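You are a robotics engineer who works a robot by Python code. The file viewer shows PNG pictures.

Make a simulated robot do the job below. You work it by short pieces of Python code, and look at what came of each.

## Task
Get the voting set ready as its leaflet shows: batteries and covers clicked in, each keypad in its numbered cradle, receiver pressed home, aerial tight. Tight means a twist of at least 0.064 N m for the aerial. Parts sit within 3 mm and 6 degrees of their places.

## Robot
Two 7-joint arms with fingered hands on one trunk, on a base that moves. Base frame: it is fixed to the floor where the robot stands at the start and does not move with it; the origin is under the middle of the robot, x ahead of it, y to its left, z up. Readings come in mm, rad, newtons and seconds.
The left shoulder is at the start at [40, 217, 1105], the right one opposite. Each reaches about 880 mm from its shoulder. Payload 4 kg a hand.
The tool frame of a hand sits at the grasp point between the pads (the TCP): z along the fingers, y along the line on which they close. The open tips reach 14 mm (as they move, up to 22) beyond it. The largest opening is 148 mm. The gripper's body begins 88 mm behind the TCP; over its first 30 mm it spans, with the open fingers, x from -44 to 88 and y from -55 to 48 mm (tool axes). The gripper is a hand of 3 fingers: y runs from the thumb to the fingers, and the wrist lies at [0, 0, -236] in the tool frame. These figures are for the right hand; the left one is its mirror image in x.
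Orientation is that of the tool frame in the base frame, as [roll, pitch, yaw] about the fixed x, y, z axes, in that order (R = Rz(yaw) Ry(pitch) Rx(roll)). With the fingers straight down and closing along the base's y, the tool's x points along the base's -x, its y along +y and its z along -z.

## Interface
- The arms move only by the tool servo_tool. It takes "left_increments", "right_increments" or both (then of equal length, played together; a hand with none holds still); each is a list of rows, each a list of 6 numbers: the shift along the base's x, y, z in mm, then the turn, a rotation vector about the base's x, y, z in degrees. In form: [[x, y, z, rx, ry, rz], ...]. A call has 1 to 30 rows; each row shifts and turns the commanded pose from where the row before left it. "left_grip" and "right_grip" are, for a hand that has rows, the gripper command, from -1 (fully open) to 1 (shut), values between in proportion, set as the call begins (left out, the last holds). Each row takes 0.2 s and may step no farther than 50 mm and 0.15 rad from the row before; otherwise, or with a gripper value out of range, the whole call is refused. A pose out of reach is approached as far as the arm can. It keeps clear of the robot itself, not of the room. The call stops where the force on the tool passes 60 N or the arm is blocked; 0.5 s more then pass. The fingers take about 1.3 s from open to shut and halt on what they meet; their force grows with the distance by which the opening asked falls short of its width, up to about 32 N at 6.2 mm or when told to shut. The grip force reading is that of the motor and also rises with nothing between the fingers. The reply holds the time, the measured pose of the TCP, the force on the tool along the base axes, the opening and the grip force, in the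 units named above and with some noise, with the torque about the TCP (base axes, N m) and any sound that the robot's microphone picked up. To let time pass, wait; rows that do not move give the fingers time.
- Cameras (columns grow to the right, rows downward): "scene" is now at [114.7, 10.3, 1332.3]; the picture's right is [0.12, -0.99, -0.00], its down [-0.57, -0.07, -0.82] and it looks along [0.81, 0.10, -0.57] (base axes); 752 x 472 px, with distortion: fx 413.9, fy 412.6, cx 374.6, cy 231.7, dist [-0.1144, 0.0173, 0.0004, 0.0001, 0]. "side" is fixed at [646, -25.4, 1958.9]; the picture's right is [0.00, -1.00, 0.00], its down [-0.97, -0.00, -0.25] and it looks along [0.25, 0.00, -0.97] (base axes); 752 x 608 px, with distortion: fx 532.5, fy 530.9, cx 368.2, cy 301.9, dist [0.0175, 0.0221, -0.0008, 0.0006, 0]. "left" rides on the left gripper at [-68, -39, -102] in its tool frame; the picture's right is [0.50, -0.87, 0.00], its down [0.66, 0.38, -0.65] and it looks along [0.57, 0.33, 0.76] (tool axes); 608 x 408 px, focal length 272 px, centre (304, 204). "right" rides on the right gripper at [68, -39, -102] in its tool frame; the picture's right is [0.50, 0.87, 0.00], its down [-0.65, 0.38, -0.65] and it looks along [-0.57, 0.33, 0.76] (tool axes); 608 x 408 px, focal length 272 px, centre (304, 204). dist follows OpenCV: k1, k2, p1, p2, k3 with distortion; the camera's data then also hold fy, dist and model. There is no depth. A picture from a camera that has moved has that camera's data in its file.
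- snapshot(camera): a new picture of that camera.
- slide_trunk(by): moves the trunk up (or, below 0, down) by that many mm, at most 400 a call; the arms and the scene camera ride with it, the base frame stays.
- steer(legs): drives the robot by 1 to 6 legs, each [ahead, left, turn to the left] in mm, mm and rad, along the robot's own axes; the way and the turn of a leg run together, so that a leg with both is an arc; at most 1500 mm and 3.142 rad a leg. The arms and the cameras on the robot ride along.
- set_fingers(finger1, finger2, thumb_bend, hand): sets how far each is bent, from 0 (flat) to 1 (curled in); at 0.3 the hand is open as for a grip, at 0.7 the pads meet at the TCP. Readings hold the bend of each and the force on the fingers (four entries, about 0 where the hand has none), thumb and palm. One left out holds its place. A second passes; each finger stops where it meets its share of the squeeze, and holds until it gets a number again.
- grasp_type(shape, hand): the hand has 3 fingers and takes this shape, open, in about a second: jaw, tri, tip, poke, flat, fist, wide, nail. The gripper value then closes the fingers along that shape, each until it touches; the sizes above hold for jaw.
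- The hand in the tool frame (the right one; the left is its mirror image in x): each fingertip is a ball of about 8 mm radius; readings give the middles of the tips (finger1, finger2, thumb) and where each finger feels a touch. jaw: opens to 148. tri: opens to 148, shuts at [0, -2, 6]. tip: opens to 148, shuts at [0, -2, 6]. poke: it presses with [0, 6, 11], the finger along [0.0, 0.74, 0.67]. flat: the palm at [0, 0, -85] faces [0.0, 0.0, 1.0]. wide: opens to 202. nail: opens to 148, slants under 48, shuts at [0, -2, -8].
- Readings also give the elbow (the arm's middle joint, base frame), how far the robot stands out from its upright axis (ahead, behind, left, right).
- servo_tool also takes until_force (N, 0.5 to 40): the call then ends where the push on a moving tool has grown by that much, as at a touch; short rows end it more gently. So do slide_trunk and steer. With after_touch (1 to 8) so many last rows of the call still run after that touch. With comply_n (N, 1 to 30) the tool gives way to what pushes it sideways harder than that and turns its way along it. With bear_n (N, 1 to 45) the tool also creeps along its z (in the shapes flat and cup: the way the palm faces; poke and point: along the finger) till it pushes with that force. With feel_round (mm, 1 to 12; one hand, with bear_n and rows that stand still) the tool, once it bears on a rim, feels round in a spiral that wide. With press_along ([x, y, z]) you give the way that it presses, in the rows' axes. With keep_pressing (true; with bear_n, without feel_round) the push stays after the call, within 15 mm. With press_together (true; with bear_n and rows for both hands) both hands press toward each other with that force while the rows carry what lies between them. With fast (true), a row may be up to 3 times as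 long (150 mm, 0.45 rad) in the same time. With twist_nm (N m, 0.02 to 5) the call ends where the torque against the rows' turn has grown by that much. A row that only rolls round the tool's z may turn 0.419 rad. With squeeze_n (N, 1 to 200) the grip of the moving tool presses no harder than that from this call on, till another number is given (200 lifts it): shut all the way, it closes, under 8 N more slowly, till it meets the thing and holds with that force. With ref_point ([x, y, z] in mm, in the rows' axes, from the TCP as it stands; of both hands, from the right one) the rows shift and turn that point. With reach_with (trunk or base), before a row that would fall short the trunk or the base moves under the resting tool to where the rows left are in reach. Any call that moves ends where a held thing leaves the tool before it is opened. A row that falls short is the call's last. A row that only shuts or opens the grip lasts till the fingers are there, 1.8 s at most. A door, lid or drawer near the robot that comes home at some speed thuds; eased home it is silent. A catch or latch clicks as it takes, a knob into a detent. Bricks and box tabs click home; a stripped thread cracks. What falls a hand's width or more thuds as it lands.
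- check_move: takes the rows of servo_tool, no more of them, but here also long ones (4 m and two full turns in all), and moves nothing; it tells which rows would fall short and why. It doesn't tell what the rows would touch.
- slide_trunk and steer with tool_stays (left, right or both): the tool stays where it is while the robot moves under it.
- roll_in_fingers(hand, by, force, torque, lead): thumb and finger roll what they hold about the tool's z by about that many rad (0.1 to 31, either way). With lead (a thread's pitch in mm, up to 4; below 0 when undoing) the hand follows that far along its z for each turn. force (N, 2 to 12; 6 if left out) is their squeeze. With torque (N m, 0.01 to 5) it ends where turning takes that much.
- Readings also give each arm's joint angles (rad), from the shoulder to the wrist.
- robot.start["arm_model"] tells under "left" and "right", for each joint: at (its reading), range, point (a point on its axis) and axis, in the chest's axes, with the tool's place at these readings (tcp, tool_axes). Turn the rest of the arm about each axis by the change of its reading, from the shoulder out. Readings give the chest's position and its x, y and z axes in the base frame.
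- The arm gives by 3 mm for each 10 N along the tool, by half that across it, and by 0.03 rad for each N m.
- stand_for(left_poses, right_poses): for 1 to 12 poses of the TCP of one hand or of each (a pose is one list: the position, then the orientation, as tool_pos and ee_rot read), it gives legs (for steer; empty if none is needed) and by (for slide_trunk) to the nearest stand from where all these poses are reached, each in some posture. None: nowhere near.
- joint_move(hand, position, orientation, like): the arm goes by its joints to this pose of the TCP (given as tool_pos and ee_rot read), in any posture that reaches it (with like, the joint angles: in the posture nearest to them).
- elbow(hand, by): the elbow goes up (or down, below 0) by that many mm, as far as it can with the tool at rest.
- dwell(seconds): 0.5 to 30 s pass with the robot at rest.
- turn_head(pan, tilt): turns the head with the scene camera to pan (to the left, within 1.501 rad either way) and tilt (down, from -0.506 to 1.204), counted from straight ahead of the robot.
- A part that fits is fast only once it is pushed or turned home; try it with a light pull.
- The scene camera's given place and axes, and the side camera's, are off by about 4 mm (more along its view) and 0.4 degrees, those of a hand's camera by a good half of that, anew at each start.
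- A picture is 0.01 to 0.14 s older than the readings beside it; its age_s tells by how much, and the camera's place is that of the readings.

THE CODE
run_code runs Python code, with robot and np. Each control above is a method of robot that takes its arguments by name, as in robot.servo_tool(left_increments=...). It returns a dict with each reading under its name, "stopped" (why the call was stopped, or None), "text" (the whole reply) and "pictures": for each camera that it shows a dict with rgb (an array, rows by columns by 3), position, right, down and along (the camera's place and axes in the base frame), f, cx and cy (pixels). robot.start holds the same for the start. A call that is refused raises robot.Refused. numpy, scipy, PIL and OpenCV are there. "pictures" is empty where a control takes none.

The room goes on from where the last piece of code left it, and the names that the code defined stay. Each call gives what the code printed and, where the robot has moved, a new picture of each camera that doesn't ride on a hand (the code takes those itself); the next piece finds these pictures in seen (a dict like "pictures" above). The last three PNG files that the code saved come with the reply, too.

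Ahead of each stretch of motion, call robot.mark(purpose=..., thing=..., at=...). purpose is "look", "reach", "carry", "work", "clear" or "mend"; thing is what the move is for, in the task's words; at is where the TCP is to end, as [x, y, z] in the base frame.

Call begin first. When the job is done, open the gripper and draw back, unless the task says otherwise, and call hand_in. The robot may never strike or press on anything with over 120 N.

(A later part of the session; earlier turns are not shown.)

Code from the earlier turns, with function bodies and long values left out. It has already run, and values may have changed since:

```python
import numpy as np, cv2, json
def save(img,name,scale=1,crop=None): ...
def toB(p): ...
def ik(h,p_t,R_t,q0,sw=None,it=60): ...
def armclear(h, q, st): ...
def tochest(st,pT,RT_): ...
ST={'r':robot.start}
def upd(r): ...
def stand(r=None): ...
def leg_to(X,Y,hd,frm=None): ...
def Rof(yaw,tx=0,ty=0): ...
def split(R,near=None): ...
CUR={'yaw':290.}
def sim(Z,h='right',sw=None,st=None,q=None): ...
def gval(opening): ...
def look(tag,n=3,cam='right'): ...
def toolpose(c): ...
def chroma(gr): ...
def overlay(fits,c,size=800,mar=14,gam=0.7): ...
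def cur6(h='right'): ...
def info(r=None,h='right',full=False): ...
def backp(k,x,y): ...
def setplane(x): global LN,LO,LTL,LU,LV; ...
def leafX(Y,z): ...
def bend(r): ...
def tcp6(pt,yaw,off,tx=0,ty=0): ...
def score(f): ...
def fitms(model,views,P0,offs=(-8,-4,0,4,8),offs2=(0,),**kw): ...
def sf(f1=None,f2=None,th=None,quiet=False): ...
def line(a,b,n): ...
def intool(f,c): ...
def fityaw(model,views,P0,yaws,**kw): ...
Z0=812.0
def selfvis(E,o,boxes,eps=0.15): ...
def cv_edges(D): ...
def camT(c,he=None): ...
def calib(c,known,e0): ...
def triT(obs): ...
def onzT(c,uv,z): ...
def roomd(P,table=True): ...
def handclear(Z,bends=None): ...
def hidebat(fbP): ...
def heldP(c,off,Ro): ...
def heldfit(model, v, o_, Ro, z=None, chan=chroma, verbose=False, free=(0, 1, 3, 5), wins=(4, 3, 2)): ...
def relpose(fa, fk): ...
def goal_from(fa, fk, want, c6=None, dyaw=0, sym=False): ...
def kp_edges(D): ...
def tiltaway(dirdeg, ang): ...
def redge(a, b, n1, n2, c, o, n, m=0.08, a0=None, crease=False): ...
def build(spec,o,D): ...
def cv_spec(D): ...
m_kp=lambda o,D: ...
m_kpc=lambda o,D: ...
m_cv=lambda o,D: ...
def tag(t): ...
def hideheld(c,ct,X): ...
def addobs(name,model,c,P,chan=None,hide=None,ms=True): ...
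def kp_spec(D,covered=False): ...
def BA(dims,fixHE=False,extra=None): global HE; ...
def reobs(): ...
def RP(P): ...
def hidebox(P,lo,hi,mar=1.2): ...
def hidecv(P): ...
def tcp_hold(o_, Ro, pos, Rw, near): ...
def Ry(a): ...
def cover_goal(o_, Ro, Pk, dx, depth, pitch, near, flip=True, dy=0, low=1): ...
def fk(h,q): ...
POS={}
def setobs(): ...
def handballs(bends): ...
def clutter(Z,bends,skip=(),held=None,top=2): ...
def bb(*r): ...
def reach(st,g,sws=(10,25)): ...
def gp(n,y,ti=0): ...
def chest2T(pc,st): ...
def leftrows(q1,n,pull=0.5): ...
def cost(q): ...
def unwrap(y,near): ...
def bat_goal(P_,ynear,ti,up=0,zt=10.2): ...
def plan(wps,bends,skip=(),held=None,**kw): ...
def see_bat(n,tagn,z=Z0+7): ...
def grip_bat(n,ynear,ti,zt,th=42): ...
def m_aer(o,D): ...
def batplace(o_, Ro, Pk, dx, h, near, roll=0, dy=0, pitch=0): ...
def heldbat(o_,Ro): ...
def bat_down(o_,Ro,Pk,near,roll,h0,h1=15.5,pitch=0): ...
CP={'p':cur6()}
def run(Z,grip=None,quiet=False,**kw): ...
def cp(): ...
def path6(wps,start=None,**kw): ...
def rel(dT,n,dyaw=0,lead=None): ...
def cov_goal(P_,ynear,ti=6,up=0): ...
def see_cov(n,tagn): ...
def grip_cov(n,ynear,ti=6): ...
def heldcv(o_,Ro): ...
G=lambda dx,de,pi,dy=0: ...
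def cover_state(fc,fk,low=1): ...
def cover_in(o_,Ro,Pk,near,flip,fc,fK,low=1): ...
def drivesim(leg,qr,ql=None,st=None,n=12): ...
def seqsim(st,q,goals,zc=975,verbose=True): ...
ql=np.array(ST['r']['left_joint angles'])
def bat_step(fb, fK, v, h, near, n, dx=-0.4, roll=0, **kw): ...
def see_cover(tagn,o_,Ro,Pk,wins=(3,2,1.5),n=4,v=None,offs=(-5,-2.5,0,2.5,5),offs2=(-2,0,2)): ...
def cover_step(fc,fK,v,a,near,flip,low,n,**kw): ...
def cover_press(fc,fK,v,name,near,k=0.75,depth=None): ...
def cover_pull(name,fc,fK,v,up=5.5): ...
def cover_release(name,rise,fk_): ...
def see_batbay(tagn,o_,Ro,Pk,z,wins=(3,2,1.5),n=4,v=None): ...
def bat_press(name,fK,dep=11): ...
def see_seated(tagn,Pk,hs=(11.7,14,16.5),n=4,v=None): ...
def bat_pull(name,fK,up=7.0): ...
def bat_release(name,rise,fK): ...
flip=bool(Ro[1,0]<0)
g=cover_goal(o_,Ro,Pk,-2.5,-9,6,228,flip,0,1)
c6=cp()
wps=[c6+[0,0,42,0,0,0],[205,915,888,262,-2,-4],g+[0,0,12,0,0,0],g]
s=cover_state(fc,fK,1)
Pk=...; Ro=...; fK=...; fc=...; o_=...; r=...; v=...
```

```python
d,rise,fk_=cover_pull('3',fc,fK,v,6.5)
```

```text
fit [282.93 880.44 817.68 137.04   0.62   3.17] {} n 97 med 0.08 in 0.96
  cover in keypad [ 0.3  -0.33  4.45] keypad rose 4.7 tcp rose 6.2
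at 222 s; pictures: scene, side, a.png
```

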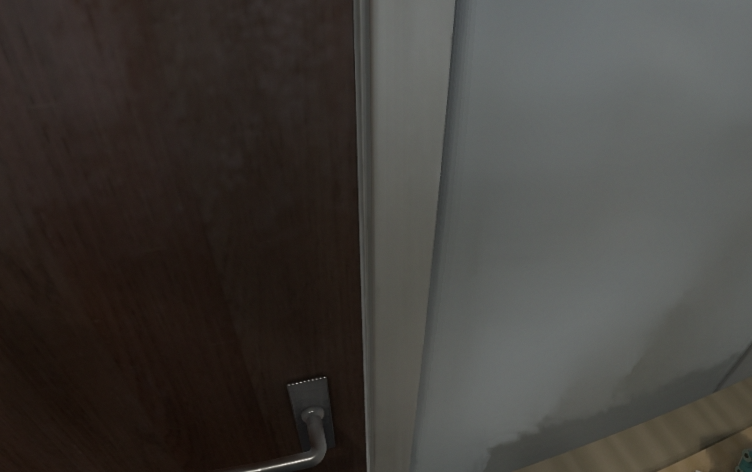

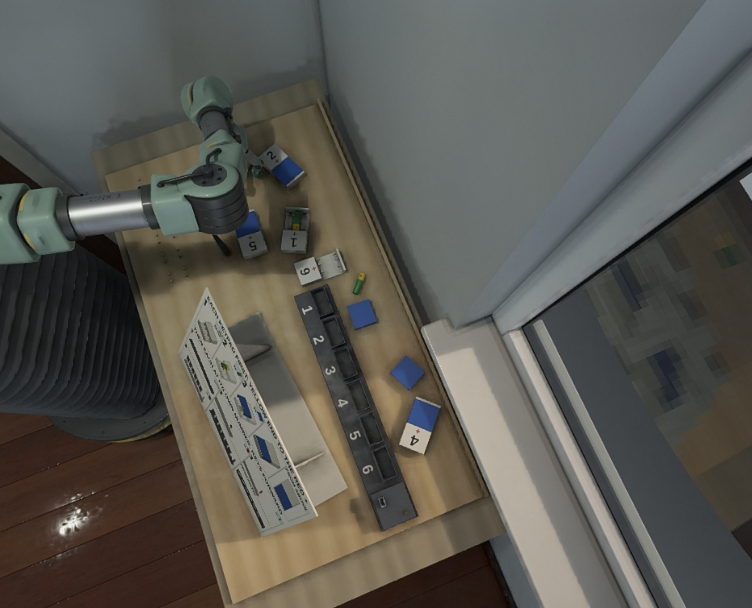

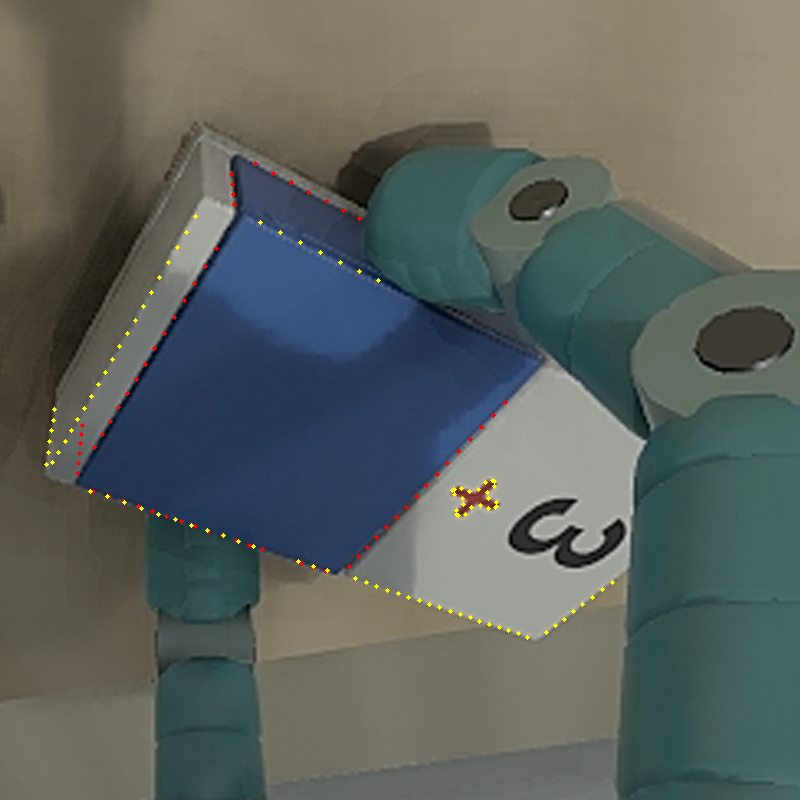

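```python
cover_release('3',rise,fk_)
def T6(x,y,z,yaw,tx=0,ty=0):return np.array([x,y,z,yaw,tx,ty],float)
goals=[('B6',bat_goal(POS['B6'],318,1)),('K6',gp('K6',449)),('C3',cov_goal(POS['C3'],268,3)),('K6c',gp('K6',269,8)),('C2',cov_goal(POS['C2'],296,3)),('K1c',gp('K1',335,8)),
 ('rec',T6(203,779,868,360)),('sock',T6(331,64,890,360)),('aer',T6(203,687,865,440)),('stud',T6(368,31,895,420)),('stud2',T6(368,31,895,150)),
 ('K6p',T6(345,574,830,270,0,-20)),('cr6',T6(363,131,935,270,0,10)),('K5p',T6(262,670,830,358,20,0)),('cr5',T6(363,203,935,270,0,10)),('K4p',T6(432,144,830,317,10,-10)),('cr4',T6(363,275,935,270,0,10))]
q0=np.array(ST['r']['right_joint angles']);print(q0)
def startq(st,g,sw=25):
    q=q0.copy();pc,Rc=tochest(st,g[:3],Rof(*g[3:]));q[6]=0.5;q,e=ik('right',pc,Rc,q,np.radians(sw),60);return q
for st in[(-315,420,70,1270),(-315,400,78,1270),(-315,440,66,1250)]:
    print(st,armclear('left',ql,st)[:2]);seqsim(st,startq(st,T6(400,550,980,318)),goals,990)
```

```text
fit [281.56 879.71 813.34 136.98   0.     0.  ] {} n 109 med 0.12 in 0.93
t 224.2 stop None | [291.6  870.89 834.44 226.12  -0.06   0.24] | F [ 0.06 -0.13 -0.1 ] M [-0.04 -0.01  0.  ] w 62.7 gf 0.0
   ff [0.0, 0.0, 0.0, 0.0, 0.0, 0.0] tips [[38.0, 22.5, 5.7], [-38.5, 21.5, 6.4], [-0.8, -45.3, 6.2]] | q7 1.93 sw 16 clear (86, 'table')
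   >> ['right_mean force: [0.21, -0.06, 0.09]']
[ 1.1   1.43 -1.52  1.77 -2.12  1.39  1.93]
(-315, 420, 70, 1270) (423, 'farwall')
   B6     d 606 err 0.0 clr (14, 'backwall') sw 52 q [ 1.47  1.23 -2.44  0.9  -1.13  0.97 -0.45]
   K6     d 569 err 0.0 clr (14, 'backwall') sw 46 q [ 1.58  1.2  -2.45  1.18 -1.39  0.93 -2.34]
   C3     d 580 err 1.4 clr (38, 'backwall') sw 50 q [ 1.64  1.42 -2.56  1.11 -1.31  0.87  0.5 ]
   K6c    d 557 err 0.0 clr (59, 'sill') sw 42 q [ 1.55  1.24 -2.36  1.26 -1.69  0.89  1.04]
   C2     d 624 err 2.4 clr (-13, 'leaflet') sw -22 q [ 2.86  2.03 -2.57  0.71 -2.53  1.62 -0.73]
   K1c    d 583 err 0.0 clr (-12, 'leaflet') sw 43 q [ 1.5   0.99 -2.33  1.09 -1.38  0.83 -0.18]
   rec    d 524 err 0.0 clr (81, 'table') sw 39 q [ 1.68  0.76 -2.39  1.45 -1.62  1.   -0.05]
   sock   d 555 err 0.0 clr (14, 'leaflet') sw -12 q [ 1.99  2.47 -1.81  1.28 -2.47  1.82 -2.07]
   aer    d 460 err 0.0 clr (3, 'leaflet') sw 32 q [ 1.67  1.04 -2.32  1.76 -1.94  1.07 -1.3 ]
   stud   d 601 err 21.5 clr (9, 'leaflet') sw 31 q [ 1.6   2.22 -2.18  0.94 -1.58  1.29 -3.  ]
   stud2  d 601 err 21.2 clr (66, 'leaflet') sw 33 q [ 1.58  2.21 -2.19  0.94 -1.54  1.27  1.6 ]
   K6p    d 465 err 0.0 clr (19, 'leaflet') sw 17 q [ 0.6   1.35 -1.15  1.74 -2.64  1.35  1.44]
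   cr6    d 572 err 0.0 clr (20, 'leaflet') sw 51 q [ 1.1   2.05 -2.03  1.17 -1.25  1.28 -0.31]
   K5p    d 469 err 0.0 clr (19, 'leaflet') sw 16 q [ 0.7   1.32 -1.25  1.72 -2.15  0.87 -0.07]
   cr5    d 544 err 0.0 clr (20, 'leaflet') sw 50 q [ 0.95  2.01 -1.86  1.34 -1.27  1.19 -0.07]
   K4p    d 603 err 0.0 clr (16, 'leaflet') sw 34 q [ 1.81  2.09 -2.46  0.93 -1.24  0.93 -1.21]
   cr4    d 524 err 0.0 clr (18, 'leaflet') sw 48 q [ 0.78  1.95 -1.65  1.45 -1.3   1.15  0.14]
(-315, 400, 78, 1270) (483, 'handle')
   B6     d 601 err 0.0 clr (14, 'backwall') sw 25 q [ 0.27  1.4  -0.81  0.95 -1.72  1.22 -0.39]
   K6     d 563 err 0.0 clr (14, 'backwall') sw 13 q [ 0.17  1.35 -0.56  1.22 -2.04  1.35 -2.39]
   C3     d 576 err 0.0 clr (38, 'backwall') sw 50 q [ 0.36  1.59 -1.3   1.13 -1.31  0.85  0.5 ]
   K6c    d 551 err 0.0 clr (59, 'sill') sw 16 q [ 0.15  1.38 -0.59  1.3  -2.14  1.25  0.92]
   C2     d 623 err 0.0 clr (25, 'sill') sw 91 q [ 0.88  1.54 -2.47  0.73 -0.18  0.91 -0.92]
   K1c    d 575 err 0.0 clr (11, 'backwall') sw -6 q [ 0.54  1.13 -0.68  1.14 -2.3   1.42 -0.32]
   rec    d 515 err 0.0 clr (-2, 'leaflet') sw -14 q [ 0.78  0.98 -0.89  1.5  -2.56  1.85 -0.41]
   sock   d 558 err 0.0 clr (0, 'leaflet') sw 49 q [ 1.36  2.37 -2.31  1.25 -1.28  0.96 -1.86]
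   aer    d 451 err 0.0 clr (-11, 'leaflet') sw -13 q [ 0.34  1.11 -0.49  1.8  -2.63  1.91 -1.8 ]
   stud   d 605 err 29.9 clr (-9, 'leaflet') sw 31 q [ 1.6   2.36 -2.18  0.91 -1.57  1.3  -3.  ]
   stud2  d 605 err 29.7 clr (62, 'leaflet') sw 32 q [ 1.59  2.36 -2.19  0.91 -1.55  1.29  1.56]
   K6p    d 458 err 0.0 clr (26, 'leaflet') sw 29 q [ 0.6   1.49 -1.31  1.77 -2.55  1.18  1.64]
   cr6    d 574 err 0.0 clr (27, 'leaflet') sw 50 q [ 1.22  2.19 -2.15  1.15 -1.28  1.29 -0.33]
   K5p    d 462 err 0.0 clr (26, 'leaflet') sw 28 q [ 0.76  1.46 -1.44  1.75 -2.08  0.68  0.09]
   cr5    d 545 err 0.0 clr (27, 'leaflet') sw 50 q [ 1.09  2.14 -2.03  1.34 -1.26  1.19 -0.09]
   K4p    d 605 err 0.0 clr (9, 'leaflet') sw 29 q [ 1.81  2.26 -2.35  0.91 -1.35  1.   -1.23]
   cr4    d 524 err 0.0 clr (12, 'leaflet') sw 50 q [ 0.96  2.07 -1.88  1.45 -1.26  1.13  0.12]
(-315, 440, 66, 1250) (382, 'farwall')
   B6     d 601 err 0.0 clr (14, 'backwall') sw 47 q [ 1.54  1.21 -2.42  0.95 -1.24  1.03 -0.43]
   K6     d 564 err 0.0 clr (14, 'backwall') sw 42 q [ 1.64  1.17 -2.44  1.22 -1.46  0.99 -2.34]
   C3     d 576 err 0.0 clr (38, 'backwall') sw 45 q [ 1.73  1.39 -2.56  1.14 -1.41  0.95  0.5 ]
   K6c    d 551 err 0.0 clr (59, 'sill') sw 39 q [ 1.63  1.2  -2.39  1.3  -1.72  0.94  1.02]
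   C2     d 621 err 12.6 clr (-30, 'leaflet') sw -29 q [ 2.97  2.02 -2.57  0.75 -2.68  1.74 -0.8 ]
   K1c    d 576 err 8.6 clr (-29, 'leaflet') sw 40 q [ 1.56  0.97 -2.32  1.14 -1.44  0.88 -0.17]
   rec    d 516 err 0.0 clr (81, 'table') sw 37 q [ 1.72  0.73 -2.37  1.49 -1.64  1.04 -0.06]
   sock   d 555 err 0.0 clr (13, 'leaflet') sw -16 q [ 2.03  2.41 -1.78  1.27 -2.55  1.92 -2.14]
   aer    d 452 err 0.0 clr (3, 'leaflet') sw 30 q [ 1.72  1.   -2.31  1.8  -1.94  1.12 -1.33]
   stud   d 602 err 27.8 clr (9, 'leaflet') sw 31 q [ 1.54  2.15 -2.12  0.94 -1.57  1.33 -3.  ]
   stud2  d 602 err 28.0 clr (60, 'leaflet') sw 31 q [ 1.54  2.14 -2.13  0.94 -1.56  1.33  1.57]
   K6p    d 456 err 0.0 clr (10, 'leaflet') sw 11 q [ 0.58  1.32 -1.05  1.78 -2.68  1.46  1.32]
   cr6    d 573 err 0.0 clr (12, 'leaflet') sw 48 q [ 1.02  2.01 -1.9   1.16 -1.3   1.34 -0.34]
   K5p    d 460 err 0.0 clr (11, 'leaflet') sw 10 q [ 0.68  1.29 -1.13  1.76 -2.18  1.   -0.16]
   cr5    d 545 err 0.0 clr (12, 'leaflet') sw 47 q [ 0.87  1.98 -1.71  1.34 -1.32  1.27 -0.09]
   K4p    d 601 err 0.0 clr (14, 'leaflet') sw 36 q [ 1.74  2.01 -2.43  0.95 -1.19  0.95 -1.22]
   cr4    d 525 err 0.0 clr (16, 'leaflet') sw 44 q [ 0.72  1.93 -1.5   1.45 -1.37  1.25  0.12]
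at 224 s; pictures: scene, side
```

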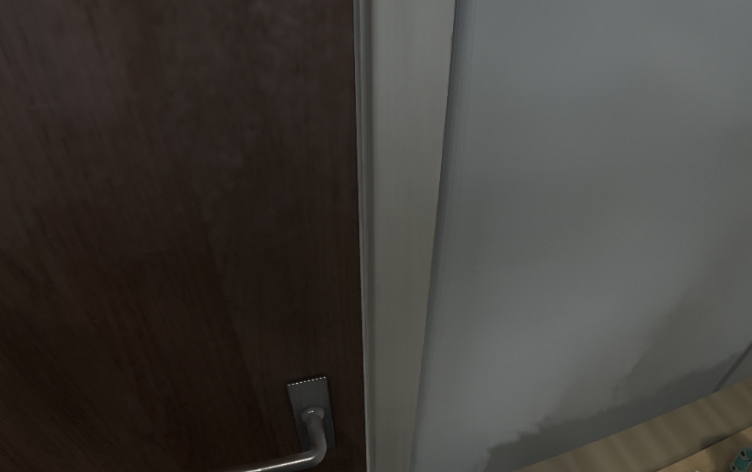

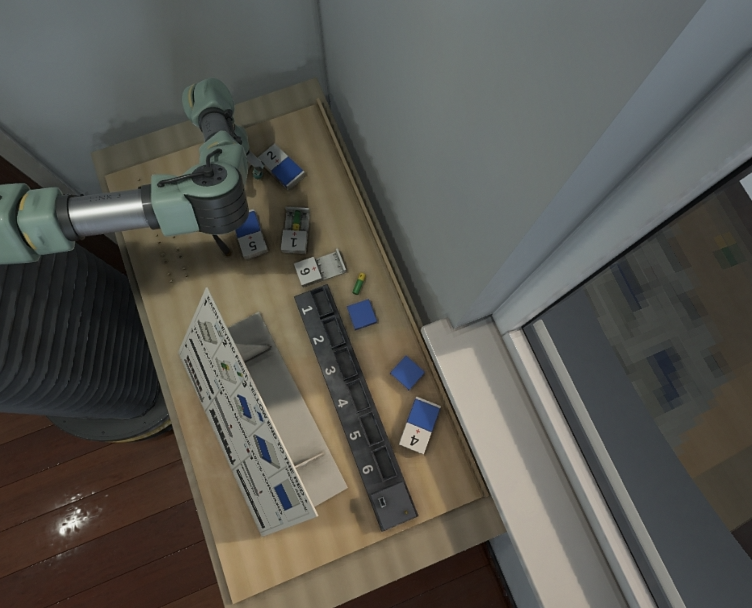

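```python
c6=cp();Zl=path6([c6+[0,0,40,0,0,0],[320,850,905,262,0,0]],sm=0.8);q1=sim(Zl);print(clutter(Zl[2:],bb(43,43,45),(),None,3))
goals=[('B6',bat_goal(POS['B6'],318,1)),('K6',gp('K6',449)),('C3',cov_goal(POS['C3'],268,3)),('K6c',gp('K6',269,8)),('C2',cov_goal(POS['C2'],116,0)),('K1c',gp('K1',335,8)),('rec',T6(203,779,868,360))]
for tgt in[(-315,441,70,1285),(-315,470,62,1285),(-315,455,66,1265)]:
    s0=stand();s1=(s0[0],s0[1],s0[2],tgt[3]);leg=leg_to(*tgt[:3]);print(tgt,leg)
    st=drivesim(leg,q1,st=s1,n=4);seqsim(st,q1,goals,890)
```

```text
sim sw=None: rows 8 maxerr 0.0 minclear 87 table @row 0; end q [ 1.24  1.52 -1.49  1.77 -2.11  1.6   1.1 ] sw 10 q7 range 1.10..1.92
[('K3', 13.7, 0, 17), ('K2', 25.2, 0, 53), ('receiver', 63.4, 2, 11)]
(-315, 441, 70, 1285) [-267.50284574314804, -104.85540042216834, 0.04388163031528911]
   [-316.  728.   67. 1285.] (150, 'leaflet') (100, 'farwall') [320. 850. 971.]
   [-317.  633.   68. 1285.] (137, 'leaflet') (200, 'farwall') [317. 764. 971.]
   [-317.  537.   69. 1285.] (136, 'leaflet') (300, 'farwall') [315. 677. 971.]
   [-315.  441.   70. 1285.] (90, 'leaflet') (400, 'farwall') [315. 590. 971.]
   [-315.  441.   70. 1285.] (90, 'leaflet') (400, 'farwall') [315. 590. 971.]
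   B6     d 607 err 0.0 clr (14, 'backwall') sw 32 q [ 0.95  1.31 -1.62  0.89 -1.55  1.12 -0.42]
   K6     d 568 err 0.0 clr (14, 'backwall') sw 29 q [ 1.06  1.31 -1.7   1.19 -1.75  1.12 -2.35]
   C3     d 584 err 0.0 clr (38, 'backwall') sw 43 q [ 0.96  1.47 -1.79  1.08 -1.45  0.93  0.48]
   K6c    d 556 err 0.0 clr (60, 'sill') sw 28 q [ 1.06  1.33 -1.7   1.27 -1.94  1.04  0.98]
   C2     d 615 err 0.0 clr (44, 'sill') sw 76 q [ 1.    1.53 -2.35  0.82 -0.56  0.88  2.38]
   K1c    d 578 err 0.0 clr (46, 'sill') sw 25 q [ 1.19  1.1  -1.79  1.12 -1.77  1.01 -0.16]
   rec    d 514 err 0.0 clr (77, 'leaflet') sw 19 q [ 1.38  0.92 -1.9   1.51 -2.02  1.29 -0.09]
(-315, 470, 62, 1285) [-233.37752443924686, -110.91875456140407, -0.09574470984425724]
   [-316.  728.   67. 1285.] (150, 'leaflet') (100, 'farwall') [320. 850. 971.]
   [-313.  642.   66. 1285.] (137, 'leaflet') (176, 'farwall') [327. 744. 971.]
   [-312.  556.   64. 1285.] (127, 'leaflet') (253, 'farwall') [330. 637. 971.]
   [-315.  470.   62. 1285.] (90, 'leaflet') (330, 'farwall') [329. 530. 971.]
   [-315.  470.   62. 1285.] (90, 'leaflet') (330, 'farwall') [329. 530. 971.]
   B6     d 614 err 0.0 clr (14, 'backwall') sw 24 q [ 1.01  1.17 -1.55  0.83 -1.71  1.22 -0.48]
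   K6     d 575 err 0.0 clr (14, 'backwall') sw 24 q [ 1.13  1.17 -1.7   1.14 -1.82  1.19 -2.4 ]
   C3     d 591 err 0.0 clr (38, 'backwall') sw 32 q [ 0.95  1.35 -1.62  1.03 -1.65  1.06  0.44]
   K6c    d 563 err 0.0 clr (60, 'sill') sw 21 q [ 1.06  1.2  -1.61  1.22 -2.04  1.14  0.9 ]
   C2     d 621 err 0.0 clr (44, 'sill') sw 57 q [ 0.77  1.45 -1.8   0.75 -1.01  1.01  2.49]
   K1c    d 584 err 0.0 clr (46, 'sill') sw 16 q [ 1.16  0.97 -1.65  1.08 -1.89  1.12 -0.23]
   rec    d 519 err 0.0 clr (61, 'leaflet') sw 13 q [ 1.33  0.8  -1.79  1.48 -2.1   1.38 -0.16]
(-315, 455, 66, 1265) [-250.80397074312893, -108.59311451119154, -0.02593153976448407]
   [-316.  728.   67. 1265.] (131, 'leaflet') (100, 'farwall') [320. 850. 951.]
   [-315.  637.   67. 1265.] (117, 'leaflet') (188, 'farwall') [322. 753. 951.]
   [-314.  546.   66. 1265.] (117, 'leaflet') (277, 'farwall') [323. 657. 951.]
   [-315.  455.   66. 1265.] (89, 'leaflet') (365, 'farwall') [324. 560. 951.]
   [-315.  455.   66. 1265.] (89, 'leaflet') (365, 'farwall') [324. 560. 951.]
   B6     d 603 err 0.0 clr (14, 'backwall') sw 26 q [ 1.02  1.28 -1.58  0.93 -1.69  1.22 -0.42]
   K6     d 564 err 0.0 clr (14, 'backwall') sw 24 q [ 1.13  1.27 -1.69  1.22 -1.84  1.21 -2.37]
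   C3     d 580 err 0.0 clr (38, 'backwall') sw 35 q [ 1.01  1.45 -1.71  1.11 -1.61  1.05  0.48]
   K6c    d 552 err 0.0 clr (60, 'sill') sw 23 q [ 1.1   1.29 -1.64  1.29 -2.02  1.15  0.94]
   C2     d 610 err 0.0 clr (44, 'sill') sw 61 q [ 1.01  1.55 -2.1   0.86 -0.94  0.96  2.52]
   K1c    d 574 err 0.0 clr (46, 'sill') sw 18 q [ 1.2   1.07 -1.7   1.15 -1.87  1.12 -0.18]
   rec    d 510 err 0.0 clr (64, 'leaflet') sw 14 q [ 1.38  0.88 -1.81  1.53 -2.08  1.4  -0.14]
at 224 s; pictures: none, as the robot has not moved
```

```python
run(Zl,quiet=True)
robot.mark(purpose='reach',thing='battery for keypad 6',at=toB(bat_goal(POS['B6'],318,2,0,9.8)[:3]).tolist())
r=upd(robot.slide_trunk(by=float(1285-stand()[3])));print(r['stopped'],stand())
CUR['yaw']=262;CP['p']=cur6();info()
leg=leg_to(-316,441,70);st=drivesim(leg,np.array(ST['r']['right_joint angles']),n=4)
r=upd(robot.steer(legs=[leg]));print(r['stopped'],stand())
CUR['yaw']=265;CP['p']=cur6();info()
v=look('F3a',4);save(v['rgb'],'b.png',1.5)
```

```text
None (np.float64(-313.5295128860979), np.float64(728.7155335123441), np.float64(67.4857677847806), np.float64(1286.2))
t 227.8 stop None | [320.22 851.98 970.6  262.11   0.11   0.11] | F [-0.07 -0.19 -0.2 ] M [0.   0.   0.03] w 62.7 gf 0.0
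   ff [0.0, 0.1, 0.1, 0.0, 0.1, 0.0] tips [[38.0, 22.5, 5.7], [-38.5, 21.5, 6.4], [-0.8, -45.3, 6.2]] | q7 1.10 sw 10 clear (151, 'leaflet')
   [-314.  729.   67. 1286.] (151, 'leaflet') (99, 'farwall') [322. 849. 973.]
   [-316.  633.   68. 1286.] (140, 'leaflet') (199, 'farwall') [318. 762. 973.]
   [-317.  537.   69. 1286.] (137, 'leaflet') (300, 'farwall') [315. 675. 973.]
   [-316.  441.   70. 1286.] (87, 'leaflet') (400, 'farwall') [313. 589. 973.]
   [-316.  441.   70. 1286.] (87, 'leaflet') (400, 'farwall') [313. 589. 973.]
None (np.float64(-312.3338027085678), np.float64(442.78198559995013), np.float64(69.86379114944884), np.float64(1286.9))
t 230.7 stop None | [318.06 592.64 970.01 264.39  -0.02   0.07] | F [-0.13  0.48  1.  ] M [-0.   -0.01 -0.01] w 62.7 gf 0.1
   ff [0.1, 0.0, 0.0, 0.1, 0.0, 0.0] tips [[38.0, 22.5, 5.7], [-38.5, 21.5, 6.4], [-0.8, -45.3, 6.2]] | q7 1.10 sw 10 clear (91, 'leaflet')
at 231 s; pictures: scene, side, b.png
```

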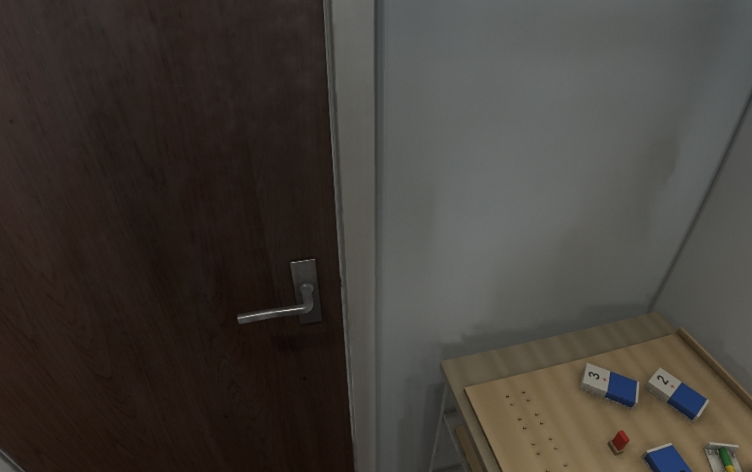

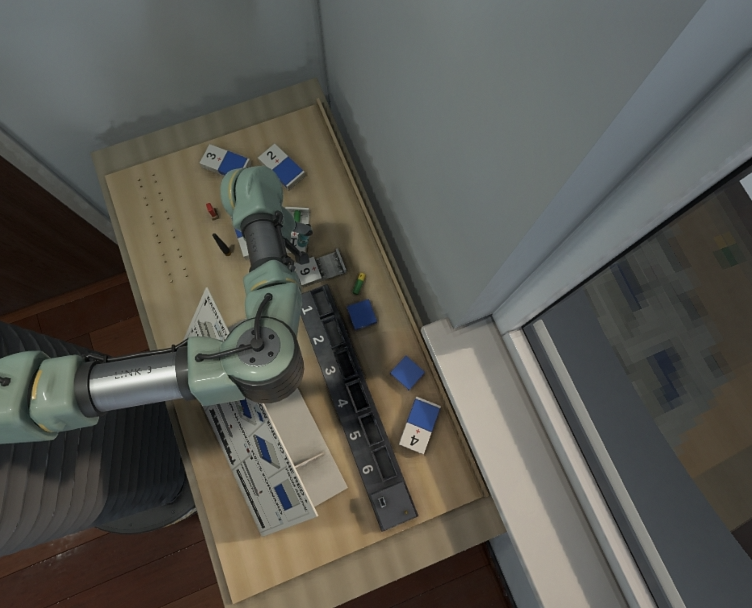

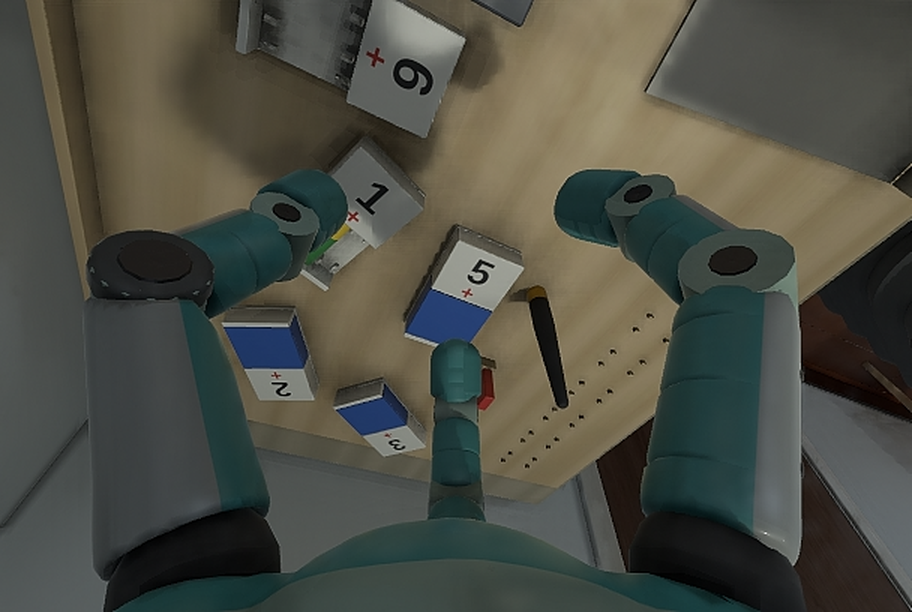

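```python
g=bat_goal(POS['B6'],318,3,26,9.8);print(g)
wps=[[405,545,925,298,0,-1],g+[0,0,16,0,0,0],g]
Z=plan(wps,bb(38,38,40),sm=0.9);print(clutter([bat_goal(POS['B6'],318,3,0,9.8)],bb(30,30,31),('B6',),None,4))
run(Z,grip=gval(44),squeeze_n=14)
v,f=see_bat('B6','B6a')
save(overlay(f,v,600),'a.png');save(v['rgb'],'b.png',1.5)
```

```text
[459.28 515.09 855.21 317.57   2.21  -2.02]
  sim sw=None: rows 10 maxerr 0.0 minclear 17 backwall @row 9; end q [ 1.02  1.39 -1.66  1.04 -1.6   1.1  -0.34] sw 31 q7 range -0.34..1.08
  clutter [('C3', 15.1, 9, 17), ('K6', 17.8, 9, 35), ('backwall', 18.5, 9, 64)]
  check: every row is in reach
[('C3', 4.8, 0, 13), ('K6', 13.3, 0, 29), ('backwall', 18.5, 0, 64), ('cradles', 19.7, 0, 25)]
t 233.2 stop None | [458.05 513.86 854.13 317.53   2.32  -1.87] | F [ 0.2   0.24 -0.1 ] M [ 0.06 -0.    0.01] w 43.0 gf 0.1
   ff [0.0, 0.0, 0.0, 0.0, 0.0, 0.0] tips [[26.1, 14.7, 5.4], [-26.5, 14.7, 5.3], [-0.2, -29.9, 6.2]] | q7 -0.34 sw 30 clear (18, 'backwall')
   miss [-1.23 -1.23 -1.08 -0.04  0.11  0.16] | tcp reading miss [-0.63 -2.31  0.49]
fit [453.2  507.16 819.    48.38   0.     0.  ] {} n 63 med 0.08 in 0.90
   free z [452.87 507.27 818.36  48.32] in tool [ 1.07 10.03 34.65]
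at 233 s; pictures: scene, side, a.png, b.png
```

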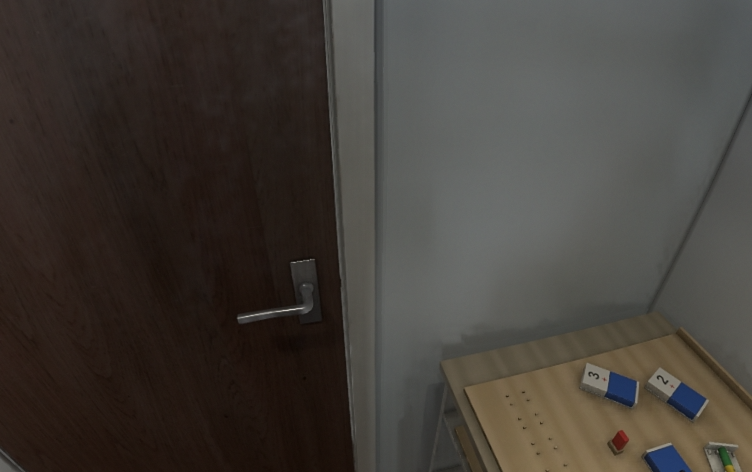

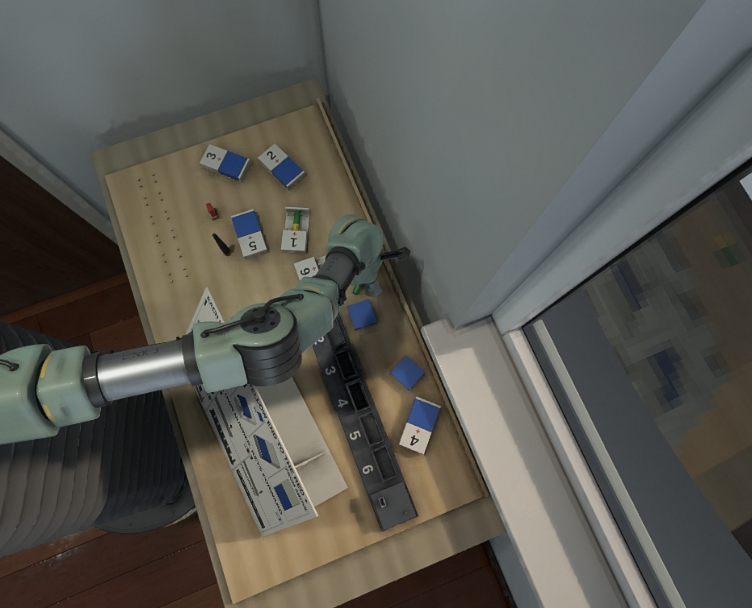

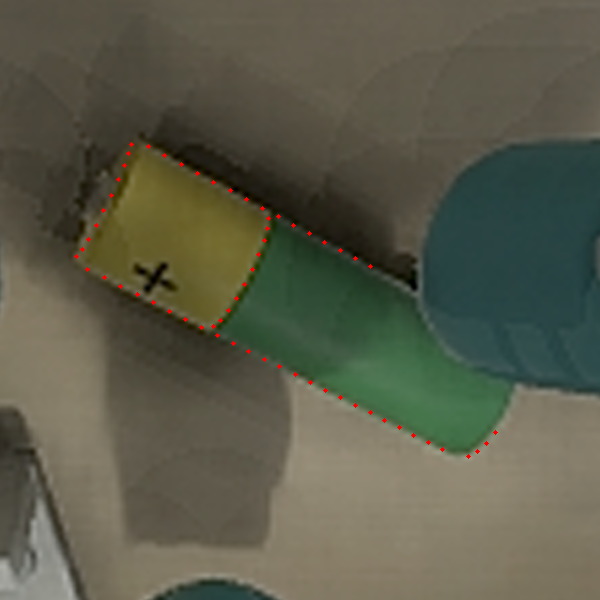

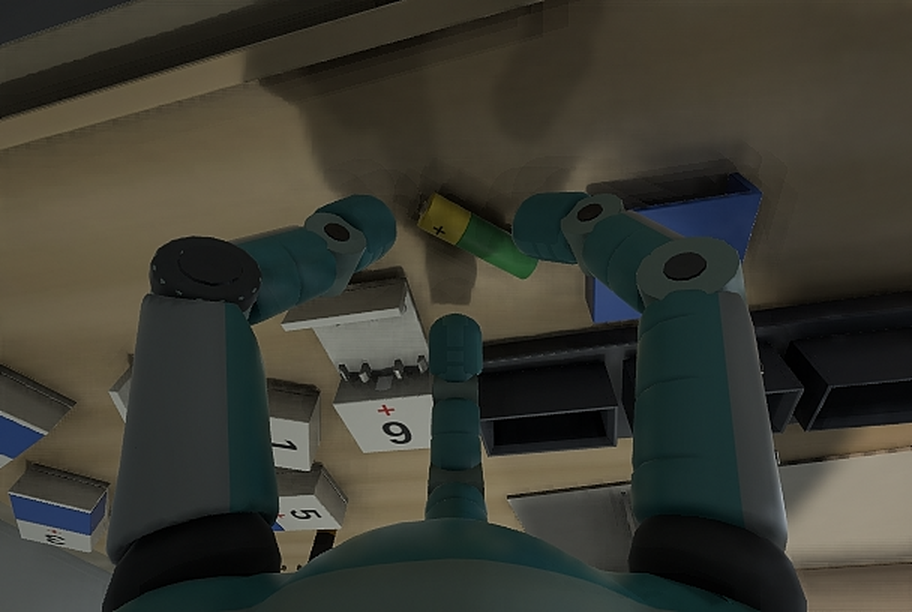

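```python
f3=fitms(m_cv,[v],POS['C3'],offs=(-3,0,3),offs2=(-3,0,3),wins=(4,3,2),chan=chroma);POS['C3']=f3['P'].copy();setobs()
print(clutter([bat_goal(POS['B6'],318,2,0,9.8)],bb(30,30,31),('B6',),None,4))
save(overlay(f3,v,600),'a.png')
```

```text
fit [433.44 439.33 812.    -1.23   0.     0.  ] {} n 39 med 0.22 in 0.92
[('C3', 5.7, 0, 13), ('K6', 16.0, 0, 29), ('backwall', 17.9, 0, 64), ('cradles', 19.1, 0, 25)]
at 233 s; pictures: a.png
```

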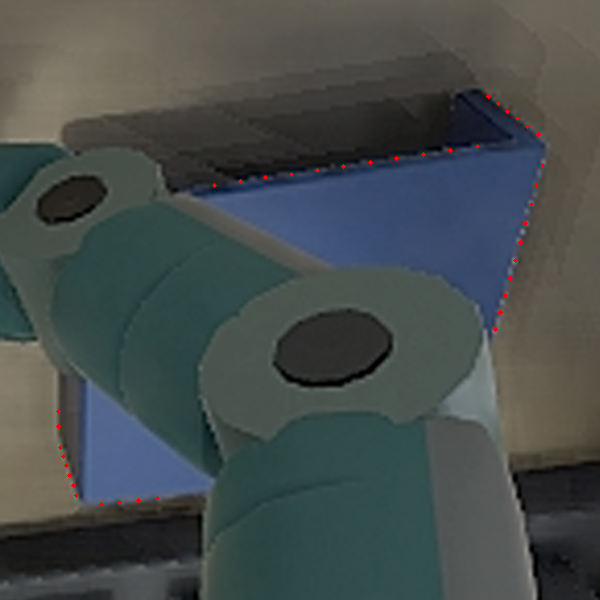

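```python
v,fb=grip_bat('B6',318,2,9.8,th=60)
save(overlay(fb,v,600),'a.png')
o_,Ro=intool(fb,v);POS.pop('B6');setobs();Pk=POS['K6'].copy();g=batplace(o_,Ro,Pk,-0.4,37,449);print(g)
c6=cp();wps=[c6+[-4,2,40,0,0,0],[432,535,885,350,0,0],[412,568,885,420,0,0],g+[0,0,14,0,0,0],g]
Z=plan(wps,bb(14,14,60),held=heldbat(o_,Ro),sm=0.9);print(len(Z))
print(clutter([batplace(o_,Ro,Pk,-0.4,11.7,449)],bb(14,14,88),('K6',),None,3))
```

```text
t 234.4 stop None | [458.57 513.92 831.31 318.36   1.75  -1.15] | F [-0.26  0.43  0.7 ] M [-0.02  0.01 -0.01] w 43.0 gf 0.1
   ff [0.0, 0.0, 0.1, 0.1, 0.0, 0.1] tips [[26.1, 14.7, 5.4], [-26.5, 14.7, 5.3], [-0.2, -29.9, 6.2]] | q7 -0.39 sw 33 clear (17, 'backwall')
   miss [ 0.28  1.04  2.24 -0.01  0.26  0.18] | tcp reading miss [-0.8  -0.6   1.33]
fit [453.22 508.08 819.    47.98   0.     0.  ] {} n 78 med 0.25 in 0.86
   free z [453.8  508.04 819.79  48.09] in tool [-0.05  8.35 12.01]
t 235.5 stop None | [457.2  513.33 828.15 317.88   1.18  -1.38] | F [-0.54 -0.   -0.4 ] M [ 0.01 -0.01  0.03] w 43.0 gf 0.2
   ff [0.1, 0.1, 0.0, 0.1, 0.0, 0.0] tips [[26.1, 14.7, 5.4], [-26.5, 14.7, 5.3], [-0.2, -29.9, 6.2]] | q7 -0.37 sw 33 clear (19, 'backwall')
   miss [-1.15 -0.44 -0.93 -0.1  -0.31 -0.04] | tcp reading miss [-1.02 -0.79  0.13]
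fit [453.17 507.87 819.    48.17   0.     0.  ] {} n 78 med 0.16 in 0.94
   free z [453.06 507.89 818.83  48.17] in tool [0.64 7.03 8.93]
t 236.7 stop None | [457.09 513.93 828.57 317.87   1.19  -1.36] | F [ 0.91  0.39 -0.4 ] M [-0.01  0.01  0.01] w 51.4 gf 5.4
   ff [5.1, 5.3, 0.1, 0.1, 0.0, 0.0] tips [[12.7, 4.1, 0.7], [-11.8, 4.3, 1.7], [0.5, -62.0, 6.7]] | q7 -0.36 sw 33 clear (19, 'backwall')
   >> ['right_mean force: [-0.04, 0.33, 0.15]', 'right_touch: [[6.8, 6.2, 9.1], [-7.4, 6.2, 8.0], -]']
fit [455.2  510.91 820.62  48.61   0.02  -1.97] {} n 54 med 0.08 in 0.96
   held [0.6  3.76 7.84] [[-0.01 -1.    0.  ]
 [-1.    0.01  0.  ]
 [-0.   -0.   -1.  ]]
[403.86 573.27 856.83 448.74  -0.    -0.18]
  sim sw=None: rows 20 maxerr 0.0 minclear 17 backwall @row 0; end q [ 1.11  1.35 -1.68  1.23 -1.81  1.19 -2.36] sw 25 q7 range -2.36..-0.36
  clutter [('K6', 7.1, 19, 53), ('lip', 13.8, 0, 49), ('C3', 14.0, 0, 11)]
  check: every row is in reach
21
[('barplate', 30.8, 0, 32), ('cradles', 35.1, 0, 29), ('K1', 46.9, 0, 15)]
at 237 s; pictures: scene, side, a.png
```

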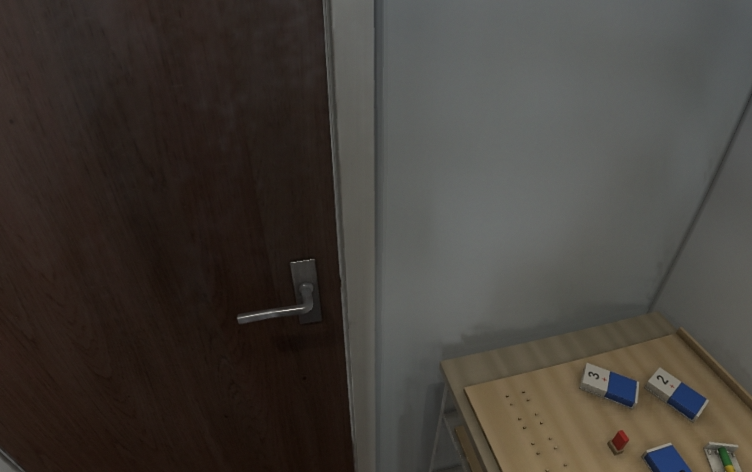

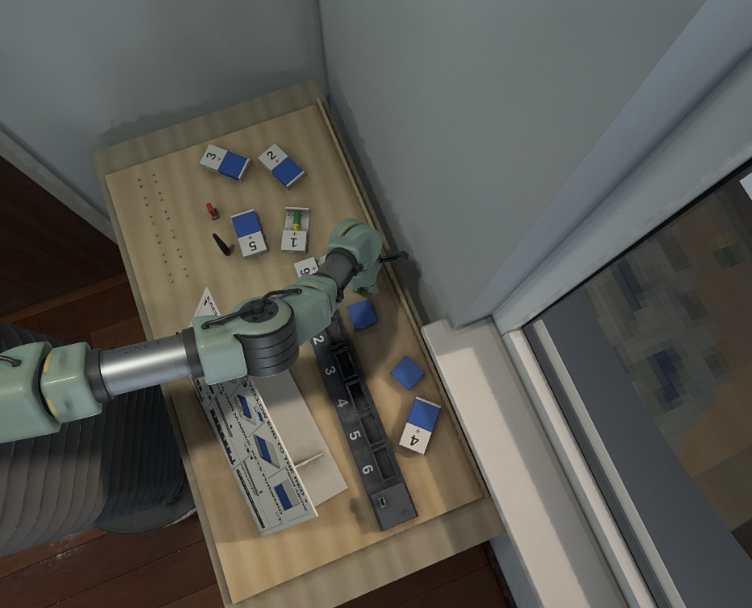

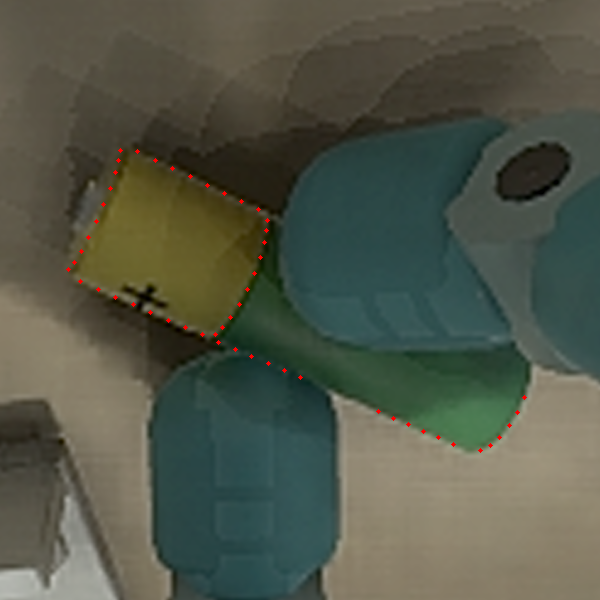

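```python
robot.mark(purpose='carry',thing='battery for keypad 6',at=toB(batplace(o_,Ro,Pk,-0.4,16,449)[:3]).tolist())
run(Z,squeeze_n=28)
r=upd(robot.set_fingers(hand='right',thumb_bend=0.24));info()
v,fb,fK=see_batbay('B6h',o_,Ro,Pk,8.4)
save(overlay([fb,fK],v),'a.png');save(v['rgb'],'b.png',1.5)
```

```text
t 241.2 stop None | [401.34 571.39 856.15 448.7    0.08  -0.08] | F [-0.41  0.05 -0.5 ] M [ 0.01 -0.01  0.02] w 52.5 gf 5.6
   ff [5.8, 5.8, 0.1, 0.1, 0.0, 0.0] tips [[12.7, 4.1, 0.7], [-11.8, 4.3, 1.7], [0.5, -62.0, 6.7]] | q7 -2.34 sw 25 clear (102, 'leaflet')
   >> ['right_touch: [[7.1, 5.8, 8.9], [-7.2, 5.8, 8.9], -]']
   miss [-2.52 -1.88 -0.67 -0.04  0.08  0.1 ] | tcp reading miss [-3.55 -2.04 -0.73]
t 242.2 stop None | [401.64 571.29 856.04 448.61   0.09  -0.08] | F [0.61 0.19 0.4 ] M [ 0.03 -0.   -0.03] w 70.3 gf 6.0
   ff [5.8, 5.8, 0.0, 0.1, 0.1, 0.0] tips [[12.7, 4.1, 0.7], [-11.8, 4.3, 1.7], [0.1, -80.4, 5.4]] | q7 -2.34 sw 25 clear (102, 'leaflet')
   >> ['right_mean force: [0.18, 0.01, -0.13]', 'right_touch: [[7.5, 5.7, 8.9], [-7.0, 6.1, 9.7], -]']
fit [405.17 571.34 812.37 179.39   0.     0.  ] {} n 116 med 0.2 in 0.89
  battery in keypad [-0.74 -0.41 35.28 -2.19  0.16  1.59] | in tool [0.54 4.26 8.4 ] [ 0.02 -1.    0.03] free [0.02 4.66 9.25]
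at 242 s; pictures: scene, side, a.png, b.png
```

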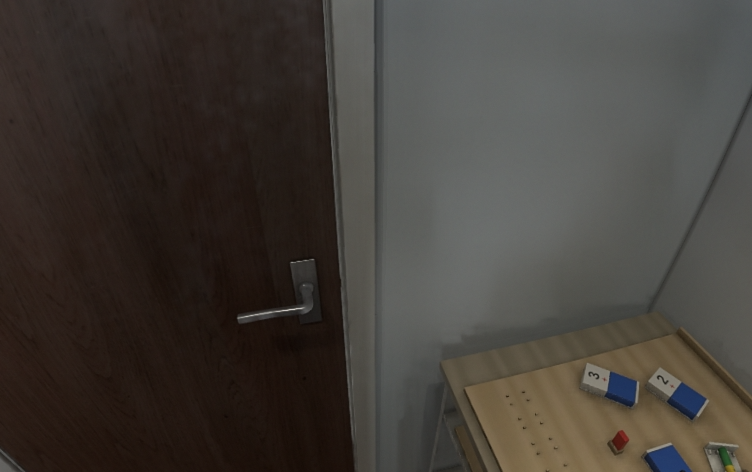

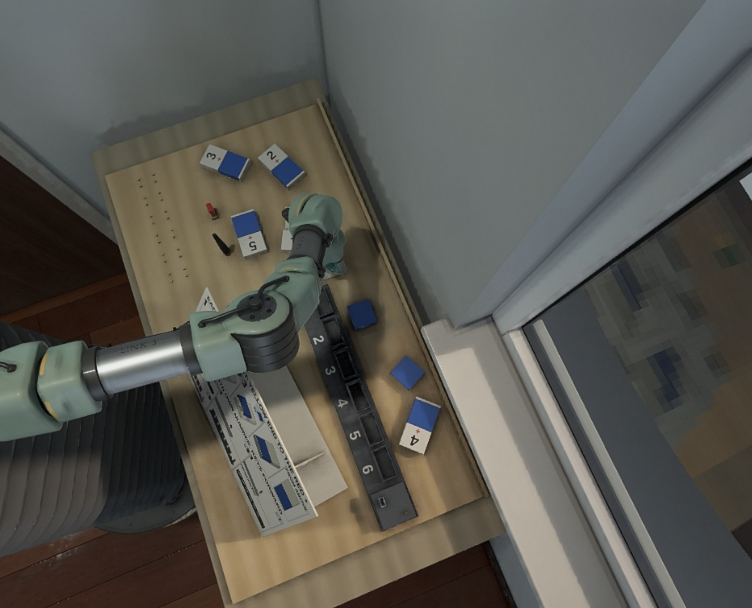

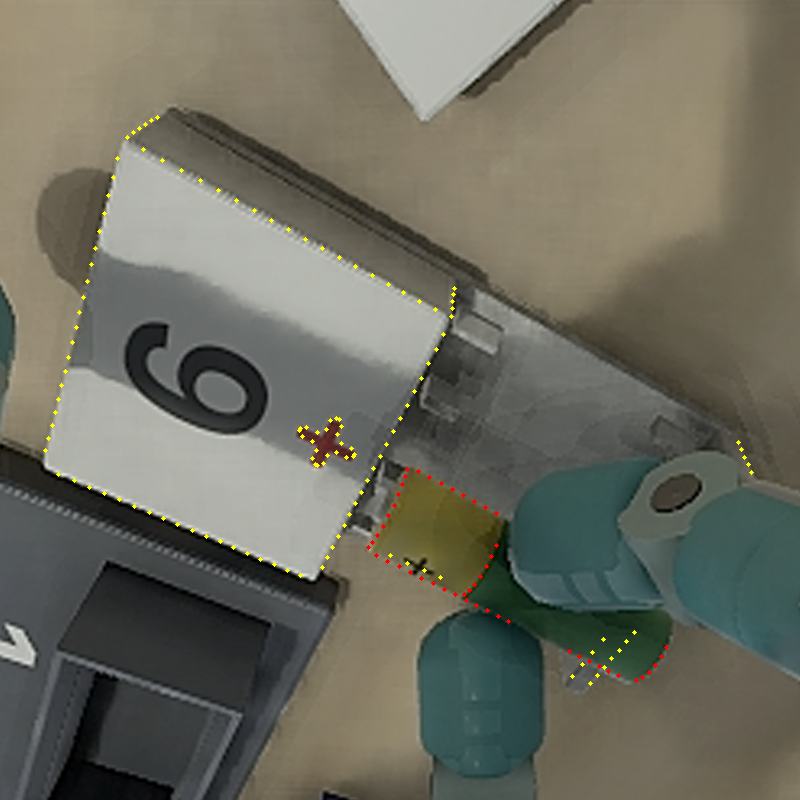

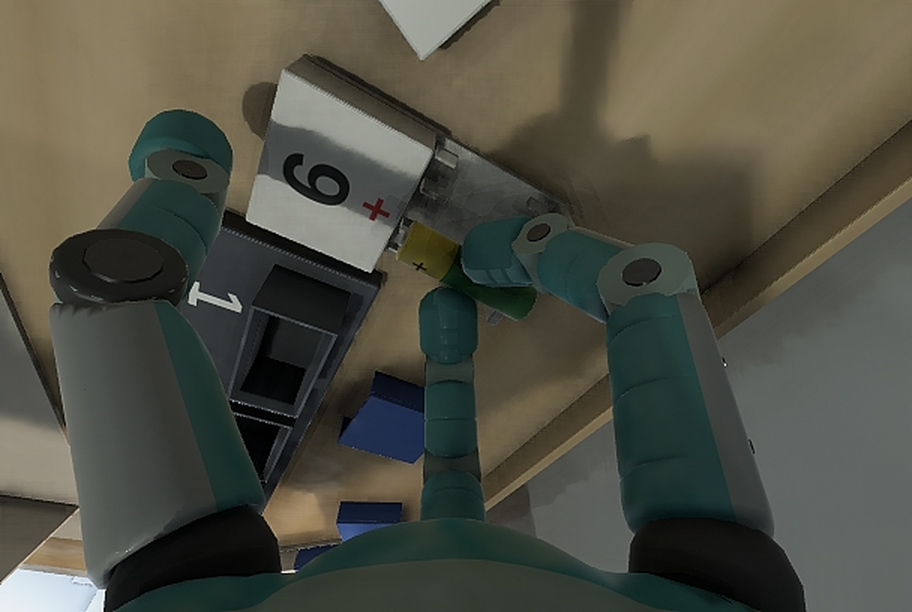

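```python
def bat_step(fb,fK,v,h,near,n,dx=-0.4,roll=0,add=(0,0,0),**kw):
    o_,Ro=intool(fb,v);p,R=toolpose(v);a=np.r_[p,split(R,near)];g=batplace(o_,Ro,fK['P'],dx,h,near,roll);g[:3]+=add
    if h<20:
        m=g.copy();m[2]=a[2]-1.5;return run(np.vstack([a[None],line(m,g,n-1)]),**kw)
    return run(line(a,g,n),**kw)
o_,Ro=intool(fb,v);Pk=fK['P'].copy();Pk[2]=Z0
bat_step(fb,fK,v,30.8,449,2,add=(-1.6,-1.0,0))
v,fb,fK=see_batbay('B6d',o_,Ro,Pk,8.4)
rp=relpose(fb,fK)
if abs(rp[0]+0.4)<0.9 and abs(rp[1])<1.2 and ST['r']['right_fingertips'][2][1]<-82:
    o_,Ro=intool(fb,v);Pk=fK['P'].copy();Pk[2]=Z0
    bat_step(fb,fK,v,15.5,449,6,until_force=3)
    v,fb,fK=see_batbay('B6c',o_,Ro,Pk,8.4)
save(overlay([fb,fK],v),'a.png')
```

```text
t 243.0 stop None | [400.51 571.09 852.09 450.88   0.33   1.35] | F [-0.45 -0.04 -2.5 ] M [-0.   -0.01 -0.02] w 71.7 gf 5.7
   ff [5.8, 5.8, 0.0, 0.0, 0.0, 0.0] tips [[12.7, 4.1, 0.7], [-11.8, 4.3, 1.7], [0.0, -80.4, 5.5]] | q7 -2.43 sw 26 clear (101, 'leaflet')
   >> ['right_touch: [[7.5, 5.6, 8.1], [-7.0, 6.2, 8.6], -]']
   miss [ 0.56  1.36  0.41  0.09  0.31 -0.17] | tcp reading miss [1.39 0.02 0.02]
fit [404.93 572.31 813.22 179.33   0.     0.  ] {} n 109 med 0.21 in 0.83
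  battery in keypad [ 0.36  0.43 30.38 -0.19 -0.06  0.08] | in tool [0.67 4.27 8.4 ] [ 0.03 -1.    0.02] free [0.33 4.54 8.97]
at 243 s; pictures: scene, side, a.png
```

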